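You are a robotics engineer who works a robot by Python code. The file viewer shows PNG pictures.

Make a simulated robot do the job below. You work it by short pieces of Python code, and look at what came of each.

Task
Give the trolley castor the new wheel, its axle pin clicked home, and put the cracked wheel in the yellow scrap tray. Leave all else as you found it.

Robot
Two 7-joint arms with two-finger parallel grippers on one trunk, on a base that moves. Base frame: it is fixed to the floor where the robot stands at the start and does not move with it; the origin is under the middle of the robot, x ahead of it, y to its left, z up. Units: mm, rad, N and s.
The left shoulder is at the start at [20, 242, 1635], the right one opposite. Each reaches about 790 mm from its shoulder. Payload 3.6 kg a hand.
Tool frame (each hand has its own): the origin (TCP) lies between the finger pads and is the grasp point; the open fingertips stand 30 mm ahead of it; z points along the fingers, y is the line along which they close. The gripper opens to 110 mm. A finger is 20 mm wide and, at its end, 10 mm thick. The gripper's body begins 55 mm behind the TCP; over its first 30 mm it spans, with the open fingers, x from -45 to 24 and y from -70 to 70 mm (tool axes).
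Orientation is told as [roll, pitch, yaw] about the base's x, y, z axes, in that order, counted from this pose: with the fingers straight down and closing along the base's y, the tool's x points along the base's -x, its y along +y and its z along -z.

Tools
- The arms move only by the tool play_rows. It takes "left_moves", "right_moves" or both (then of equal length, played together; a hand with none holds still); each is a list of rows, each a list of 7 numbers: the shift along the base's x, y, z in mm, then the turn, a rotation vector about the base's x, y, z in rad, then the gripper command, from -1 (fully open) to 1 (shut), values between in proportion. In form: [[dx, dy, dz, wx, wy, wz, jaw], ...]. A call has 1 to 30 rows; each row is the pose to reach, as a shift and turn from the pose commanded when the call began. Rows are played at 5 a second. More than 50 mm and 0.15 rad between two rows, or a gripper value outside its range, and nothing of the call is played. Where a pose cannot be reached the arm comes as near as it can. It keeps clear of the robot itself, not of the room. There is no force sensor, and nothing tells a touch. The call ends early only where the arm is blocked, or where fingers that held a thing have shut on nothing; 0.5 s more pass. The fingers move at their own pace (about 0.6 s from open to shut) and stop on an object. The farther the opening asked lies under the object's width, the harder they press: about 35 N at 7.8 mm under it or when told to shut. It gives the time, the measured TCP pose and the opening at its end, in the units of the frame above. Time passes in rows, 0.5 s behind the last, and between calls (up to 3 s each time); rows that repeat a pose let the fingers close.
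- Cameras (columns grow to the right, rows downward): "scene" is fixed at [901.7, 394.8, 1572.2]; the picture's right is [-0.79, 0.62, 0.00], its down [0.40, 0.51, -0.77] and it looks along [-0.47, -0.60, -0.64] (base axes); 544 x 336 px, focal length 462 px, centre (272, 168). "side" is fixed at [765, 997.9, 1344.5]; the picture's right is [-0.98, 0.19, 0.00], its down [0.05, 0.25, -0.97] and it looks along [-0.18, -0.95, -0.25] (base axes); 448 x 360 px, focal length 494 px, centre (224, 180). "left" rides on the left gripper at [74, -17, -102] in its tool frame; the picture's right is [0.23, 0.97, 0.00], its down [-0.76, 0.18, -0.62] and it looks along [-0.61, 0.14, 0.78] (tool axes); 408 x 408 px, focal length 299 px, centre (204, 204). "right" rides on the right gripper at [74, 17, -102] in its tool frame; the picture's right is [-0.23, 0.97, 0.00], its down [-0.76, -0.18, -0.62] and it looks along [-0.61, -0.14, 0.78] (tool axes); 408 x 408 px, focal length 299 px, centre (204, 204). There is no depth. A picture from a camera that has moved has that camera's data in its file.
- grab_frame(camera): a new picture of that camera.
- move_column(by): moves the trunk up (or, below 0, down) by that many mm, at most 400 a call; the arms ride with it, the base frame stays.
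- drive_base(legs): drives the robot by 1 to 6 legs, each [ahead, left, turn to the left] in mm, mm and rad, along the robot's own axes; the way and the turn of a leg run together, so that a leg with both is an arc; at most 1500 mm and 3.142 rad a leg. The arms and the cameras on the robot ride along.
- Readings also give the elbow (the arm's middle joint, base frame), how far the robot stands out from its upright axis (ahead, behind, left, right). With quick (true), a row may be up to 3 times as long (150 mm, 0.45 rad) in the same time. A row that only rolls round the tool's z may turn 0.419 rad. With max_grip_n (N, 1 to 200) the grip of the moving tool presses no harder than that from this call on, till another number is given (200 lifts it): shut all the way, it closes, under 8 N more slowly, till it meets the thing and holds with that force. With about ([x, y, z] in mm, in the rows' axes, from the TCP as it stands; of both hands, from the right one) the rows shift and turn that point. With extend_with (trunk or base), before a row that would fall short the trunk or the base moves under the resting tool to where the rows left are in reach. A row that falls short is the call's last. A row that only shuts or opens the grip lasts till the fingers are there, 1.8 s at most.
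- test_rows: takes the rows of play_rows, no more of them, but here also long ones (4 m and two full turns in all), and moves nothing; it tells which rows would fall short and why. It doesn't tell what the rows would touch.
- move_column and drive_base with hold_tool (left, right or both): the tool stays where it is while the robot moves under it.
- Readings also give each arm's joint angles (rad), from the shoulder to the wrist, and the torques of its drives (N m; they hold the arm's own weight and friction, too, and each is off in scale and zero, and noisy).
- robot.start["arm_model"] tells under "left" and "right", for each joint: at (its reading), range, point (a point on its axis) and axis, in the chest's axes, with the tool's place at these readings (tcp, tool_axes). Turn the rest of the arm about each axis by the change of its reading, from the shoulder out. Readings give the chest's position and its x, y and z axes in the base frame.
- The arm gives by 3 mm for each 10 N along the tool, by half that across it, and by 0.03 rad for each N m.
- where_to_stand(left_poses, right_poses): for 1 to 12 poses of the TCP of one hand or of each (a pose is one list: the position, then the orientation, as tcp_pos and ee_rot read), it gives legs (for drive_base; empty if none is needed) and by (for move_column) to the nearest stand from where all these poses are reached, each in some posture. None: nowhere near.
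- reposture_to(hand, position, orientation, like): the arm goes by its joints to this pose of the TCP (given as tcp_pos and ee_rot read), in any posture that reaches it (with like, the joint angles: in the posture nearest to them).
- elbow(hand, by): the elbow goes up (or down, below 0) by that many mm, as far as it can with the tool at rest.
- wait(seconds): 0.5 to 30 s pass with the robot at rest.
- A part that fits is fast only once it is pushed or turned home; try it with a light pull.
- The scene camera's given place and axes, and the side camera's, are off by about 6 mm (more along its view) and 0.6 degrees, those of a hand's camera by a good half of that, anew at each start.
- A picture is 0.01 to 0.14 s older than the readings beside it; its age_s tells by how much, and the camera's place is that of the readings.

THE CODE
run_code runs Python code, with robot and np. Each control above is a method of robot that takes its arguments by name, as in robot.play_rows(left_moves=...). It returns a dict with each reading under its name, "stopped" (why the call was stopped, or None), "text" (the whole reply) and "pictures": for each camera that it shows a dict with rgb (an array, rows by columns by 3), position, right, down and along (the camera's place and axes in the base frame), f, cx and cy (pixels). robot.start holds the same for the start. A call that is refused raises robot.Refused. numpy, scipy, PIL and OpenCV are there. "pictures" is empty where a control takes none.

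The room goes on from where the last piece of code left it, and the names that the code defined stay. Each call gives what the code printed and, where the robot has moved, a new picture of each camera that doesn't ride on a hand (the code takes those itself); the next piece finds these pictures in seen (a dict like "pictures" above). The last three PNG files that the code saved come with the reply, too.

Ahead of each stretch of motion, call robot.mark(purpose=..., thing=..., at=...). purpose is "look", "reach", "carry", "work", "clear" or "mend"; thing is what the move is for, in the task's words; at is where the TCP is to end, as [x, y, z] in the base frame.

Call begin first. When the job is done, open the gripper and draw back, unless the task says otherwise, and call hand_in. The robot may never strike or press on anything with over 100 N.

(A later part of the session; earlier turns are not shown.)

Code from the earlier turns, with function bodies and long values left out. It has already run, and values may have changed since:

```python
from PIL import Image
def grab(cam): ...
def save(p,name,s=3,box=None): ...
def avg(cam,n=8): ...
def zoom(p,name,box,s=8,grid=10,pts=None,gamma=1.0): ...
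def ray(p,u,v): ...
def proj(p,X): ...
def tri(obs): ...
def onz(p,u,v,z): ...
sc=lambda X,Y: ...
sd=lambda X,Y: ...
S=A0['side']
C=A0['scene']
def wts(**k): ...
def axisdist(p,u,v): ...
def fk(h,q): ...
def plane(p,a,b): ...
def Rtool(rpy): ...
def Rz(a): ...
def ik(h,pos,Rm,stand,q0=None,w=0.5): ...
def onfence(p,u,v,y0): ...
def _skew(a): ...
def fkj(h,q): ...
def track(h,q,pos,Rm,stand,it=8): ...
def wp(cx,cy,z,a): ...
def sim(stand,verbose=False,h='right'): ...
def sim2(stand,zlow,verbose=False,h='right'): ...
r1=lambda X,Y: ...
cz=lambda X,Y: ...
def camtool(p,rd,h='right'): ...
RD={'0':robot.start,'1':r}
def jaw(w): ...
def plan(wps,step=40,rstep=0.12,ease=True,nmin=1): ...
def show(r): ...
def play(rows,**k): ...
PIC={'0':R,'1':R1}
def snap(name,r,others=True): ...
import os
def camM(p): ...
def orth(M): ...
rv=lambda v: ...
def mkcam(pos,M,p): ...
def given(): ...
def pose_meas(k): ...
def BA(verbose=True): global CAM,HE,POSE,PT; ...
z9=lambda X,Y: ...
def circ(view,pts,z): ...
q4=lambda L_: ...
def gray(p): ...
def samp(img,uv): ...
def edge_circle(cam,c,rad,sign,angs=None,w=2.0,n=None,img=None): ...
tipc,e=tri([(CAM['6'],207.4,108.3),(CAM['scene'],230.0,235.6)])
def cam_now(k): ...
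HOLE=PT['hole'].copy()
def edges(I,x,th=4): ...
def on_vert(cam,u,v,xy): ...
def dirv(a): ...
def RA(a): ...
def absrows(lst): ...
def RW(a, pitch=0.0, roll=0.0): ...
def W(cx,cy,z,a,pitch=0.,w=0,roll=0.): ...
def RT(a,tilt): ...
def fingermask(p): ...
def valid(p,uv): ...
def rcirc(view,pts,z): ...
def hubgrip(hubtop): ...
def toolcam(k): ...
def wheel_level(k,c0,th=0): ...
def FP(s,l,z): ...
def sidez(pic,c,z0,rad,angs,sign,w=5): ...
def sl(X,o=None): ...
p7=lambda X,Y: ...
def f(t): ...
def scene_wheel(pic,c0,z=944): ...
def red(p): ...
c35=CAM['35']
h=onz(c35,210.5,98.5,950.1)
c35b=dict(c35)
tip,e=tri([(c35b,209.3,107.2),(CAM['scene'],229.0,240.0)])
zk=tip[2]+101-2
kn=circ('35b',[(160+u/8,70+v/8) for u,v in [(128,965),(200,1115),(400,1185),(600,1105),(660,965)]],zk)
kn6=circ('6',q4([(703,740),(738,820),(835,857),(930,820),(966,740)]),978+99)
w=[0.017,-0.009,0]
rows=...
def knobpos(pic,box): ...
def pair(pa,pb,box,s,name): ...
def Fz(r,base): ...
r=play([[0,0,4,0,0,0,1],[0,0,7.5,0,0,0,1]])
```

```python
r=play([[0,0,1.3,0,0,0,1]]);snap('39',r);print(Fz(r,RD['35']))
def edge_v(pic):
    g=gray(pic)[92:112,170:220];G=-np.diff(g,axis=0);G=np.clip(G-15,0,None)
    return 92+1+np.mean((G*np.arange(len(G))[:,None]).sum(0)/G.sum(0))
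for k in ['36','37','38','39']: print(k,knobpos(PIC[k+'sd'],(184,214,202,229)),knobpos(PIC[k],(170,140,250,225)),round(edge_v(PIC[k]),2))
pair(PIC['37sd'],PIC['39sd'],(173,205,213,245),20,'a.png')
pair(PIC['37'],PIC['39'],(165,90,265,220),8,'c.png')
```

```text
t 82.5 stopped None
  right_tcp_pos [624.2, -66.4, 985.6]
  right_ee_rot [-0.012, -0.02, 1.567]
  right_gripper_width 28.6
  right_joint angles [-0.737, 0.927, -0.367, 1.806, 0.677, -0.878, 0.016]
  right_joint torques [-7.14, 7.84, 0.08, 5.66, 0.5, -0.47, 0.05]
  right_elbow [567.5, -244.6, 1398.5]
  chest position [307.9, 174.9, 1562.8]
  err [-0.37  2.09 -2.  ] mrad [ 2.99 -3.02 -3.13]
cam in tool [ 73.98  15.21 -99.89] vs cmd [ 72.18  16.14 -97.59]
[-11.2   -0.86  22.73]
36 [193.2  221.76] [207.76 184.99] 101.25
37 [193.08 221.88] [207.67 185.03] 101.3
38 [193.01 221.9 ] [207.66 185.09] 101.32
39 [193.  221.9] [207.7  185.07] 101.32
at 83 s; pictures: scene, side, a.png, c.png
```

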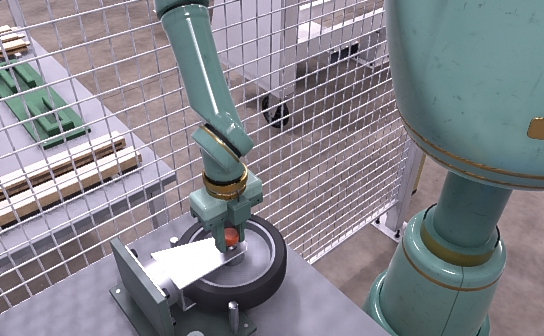

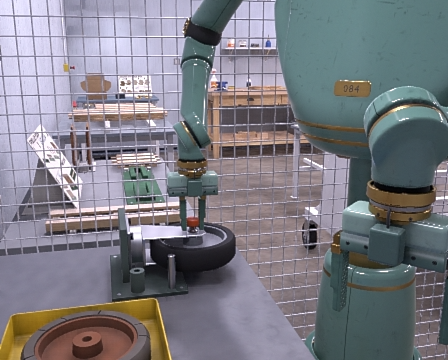

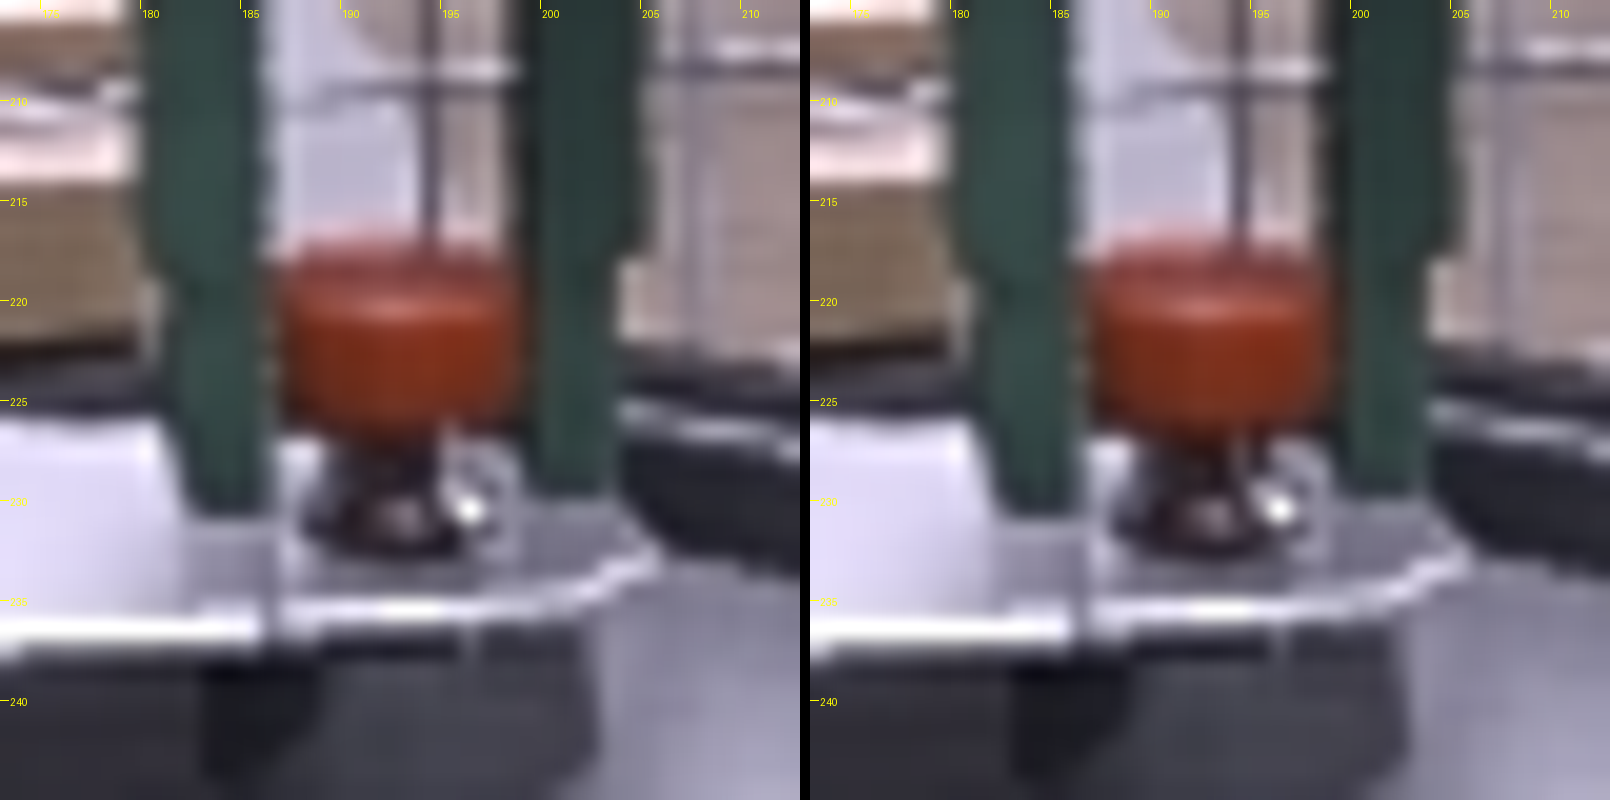

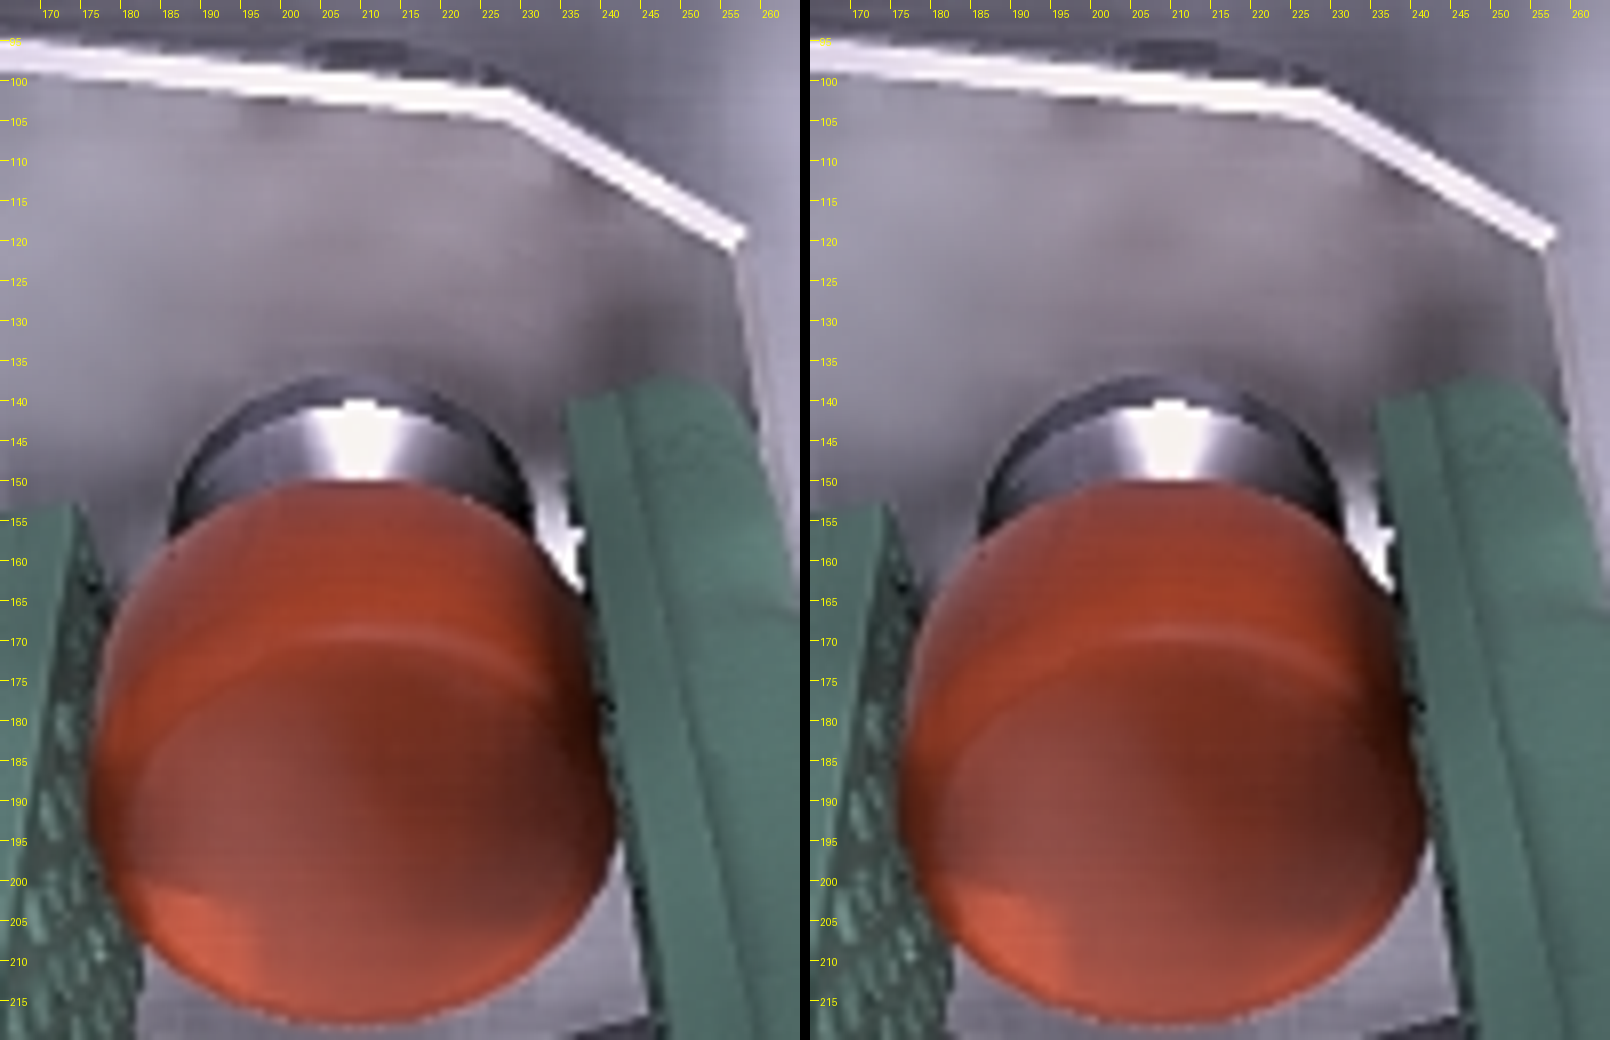

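```python
robot.mark(purpose="clear",thing="axle pin",at=[640,-10,1100])
rows=[[0,0,-3.5,0,0,0,1],[0,0,-3.5,0,0,0,jaw(56)],[0,0,6,0,0,0,jaw(70)],[0,1,28,0,0,0,jaw(90)],[2,8,54,0,0,0,-1],[7,24,80,0,0,0,-1],[12,44,101,0,0,0,-1],[15,56,112,0,0,0,-1]]
t=robot.test_rows(right_moves=rows)['text'];print(t)
r=play(rows)
snap('40',r);cam_now('40');print(r['left_tcp_pos'])
print('knob start/now',knobpos(S,(184,214,202,224)),knobpos(PIC['40sd'],(184,214,202,224)),'wheel',scene_wheel(PIC['40sc'],HOLE))
pair(S,PIC['40sd'],(173,205,213,245),20,'a.png')
zoom(PIC['40sd'],'b.png',(0,180,260,360),6,20,gamma=.85)
zoom(PIC['40'],'c.png',(0,0,408,300),3,20)
```

```text
every row is in reach
t 84.9 stopped None
  right_tcp_pos [640.8, -9.9, 1098.9]
  right_ee_rot [-0.015, -0.02, 1.568]
  right_gripper_width 109.5
  right_joint angles [-0.843, 1.143, -0.182, 2.244, 0.878, -1.223, 0.318]
  right_joint torques [-0.61, 6.0, 2.49, 4.69, -0.2, 0.22, -0.03]
  right_elbow [617.6, -251.1, 1453.6]
  chest position [308.3, 175.5, 1563.4]
  err [ 1.23  2.59 -0.7 ] mrad [ 2.98 -6.02 -2.19]
cam in tool [  74.72   16.75 -102.48] vs cmd [  72.41   16.31 -101.4 ]
[480.6, 545.6, 1080.8]
knob start/now [192.59 220.38] [192.73 220.34] wheel (array([-0.56,  1.01]), np.float64(78.71410707954433), np.float64(0.21))
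at 85 s; pictures: scene, side, a.png, b.png, c.png
```

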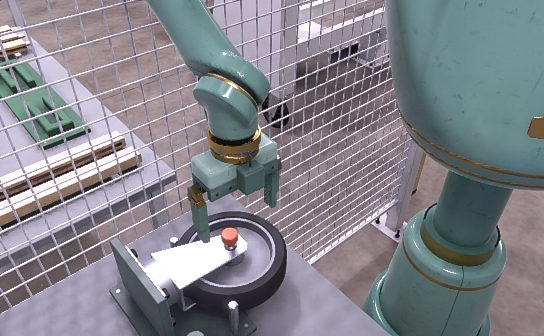

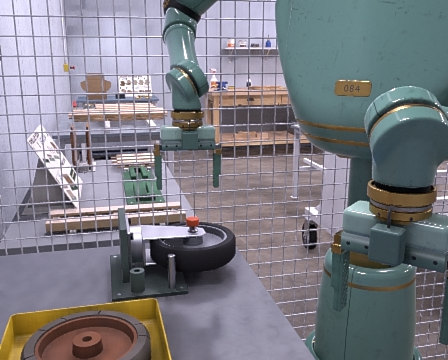

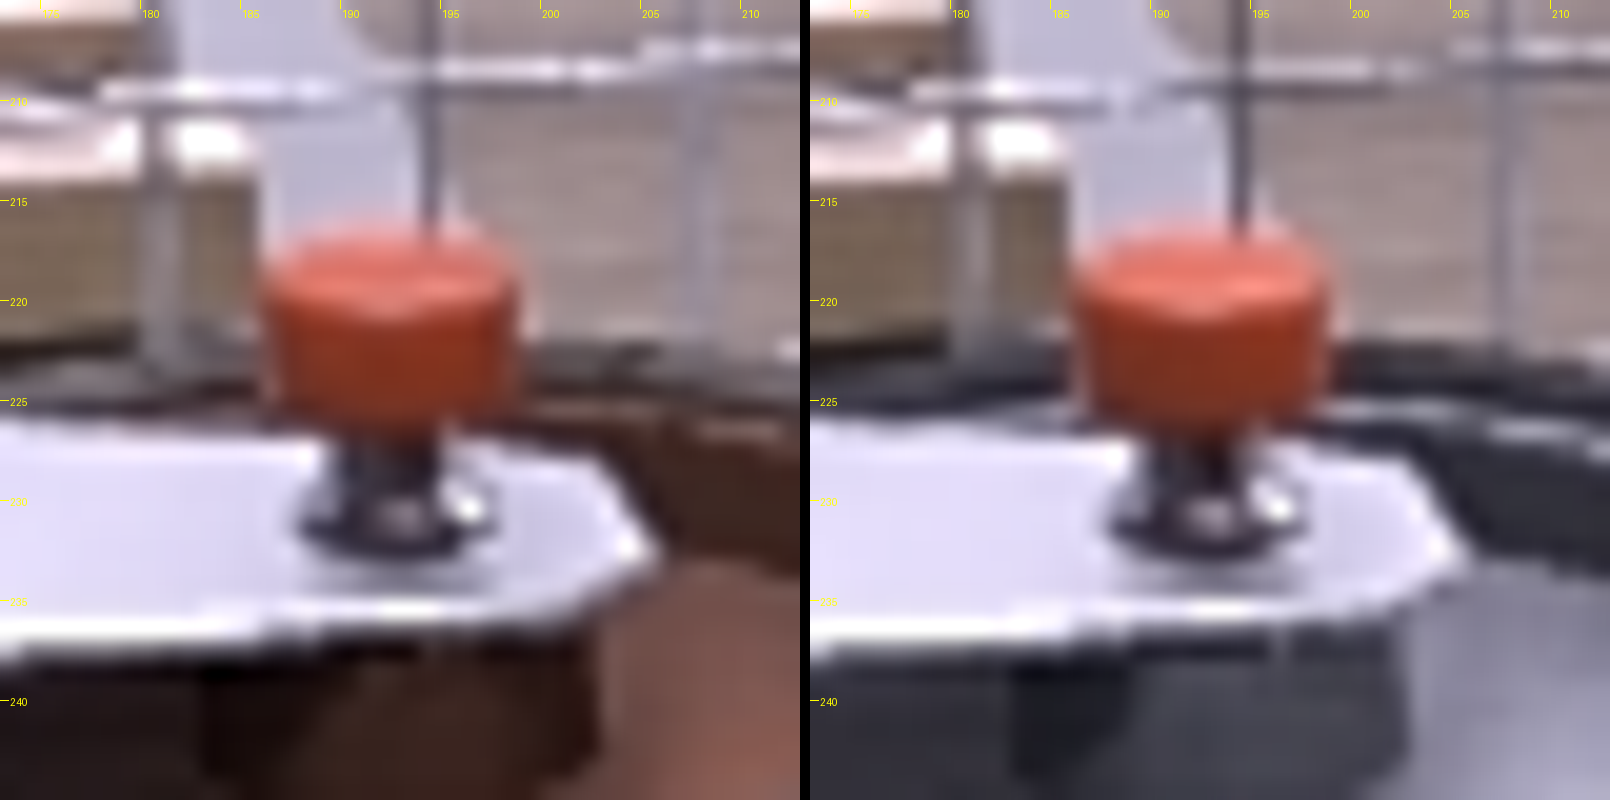

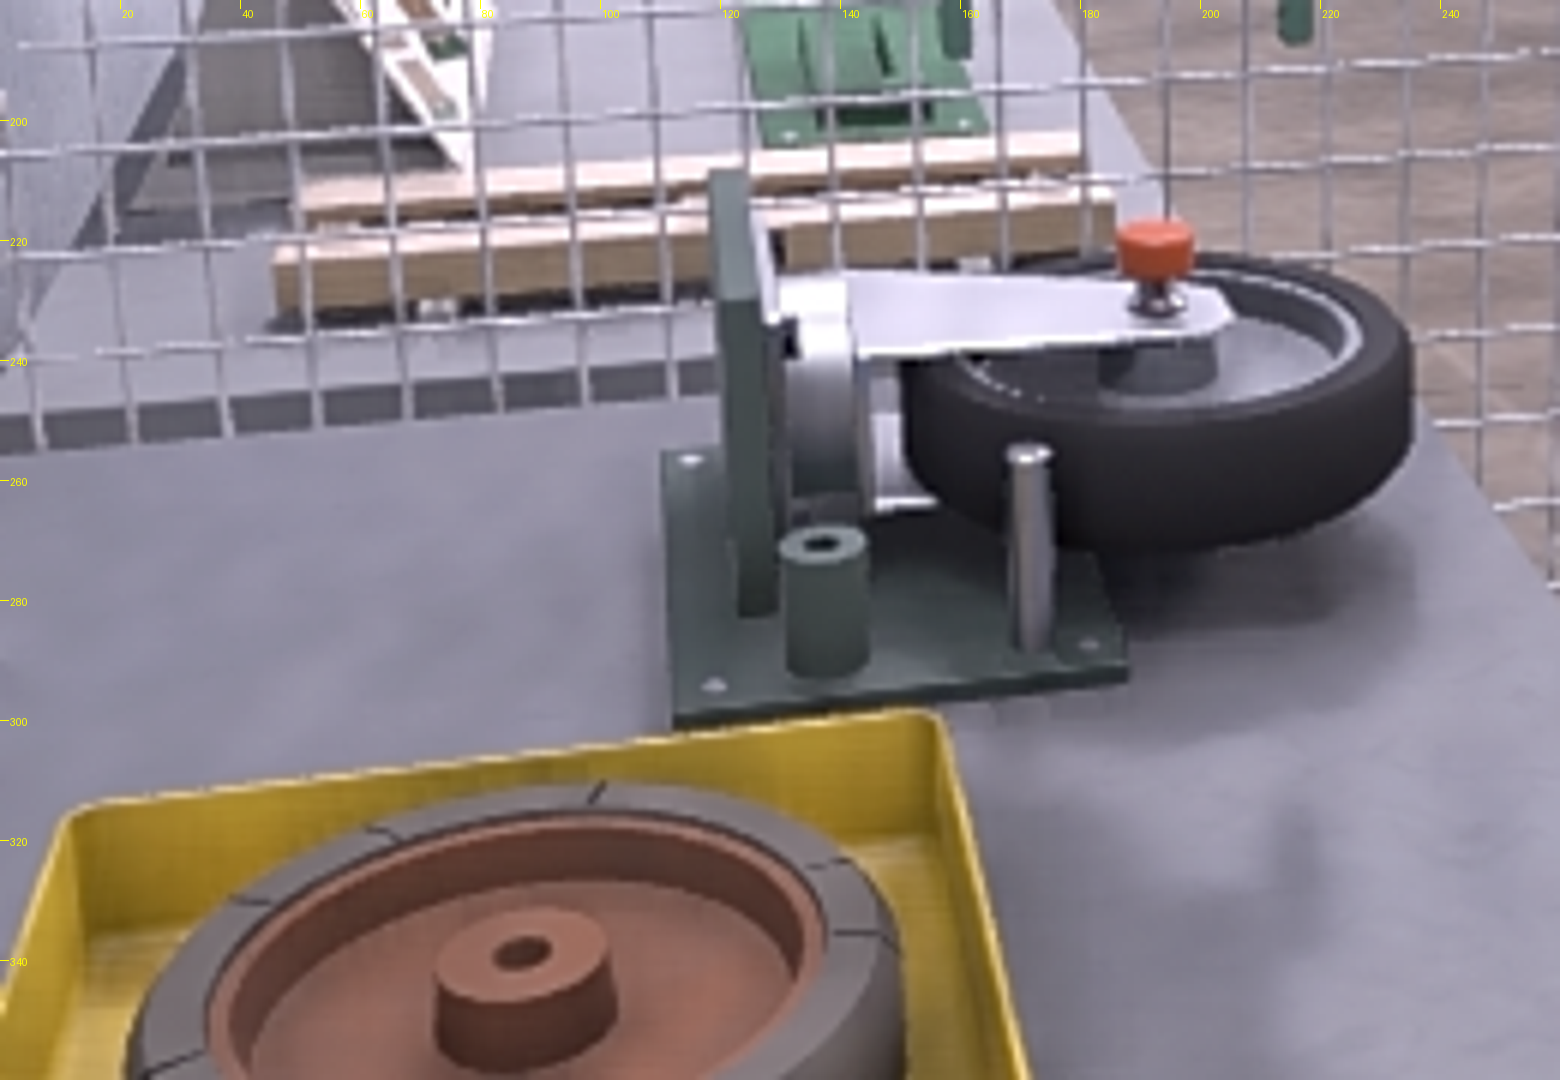

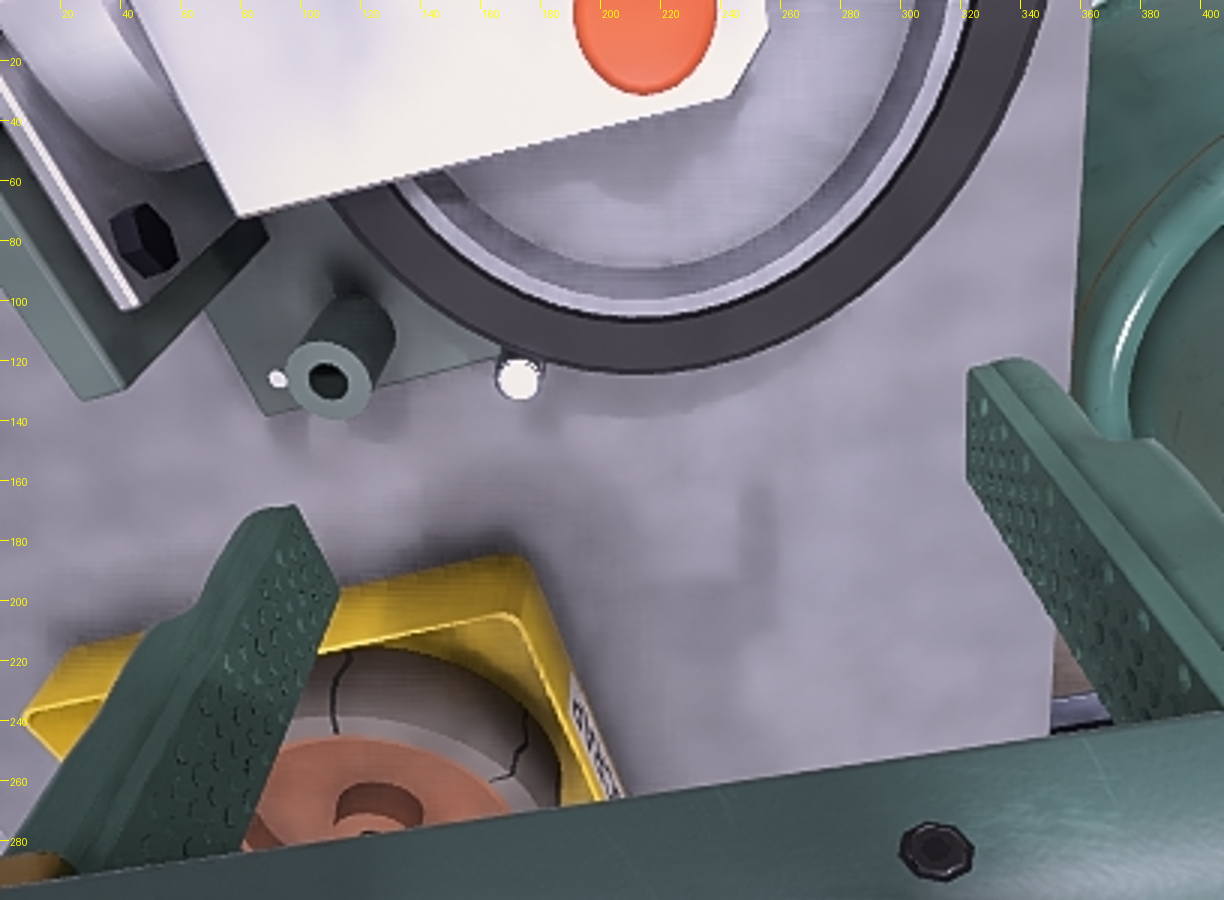

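Request:
hand_in()

```text
Handed in.
```

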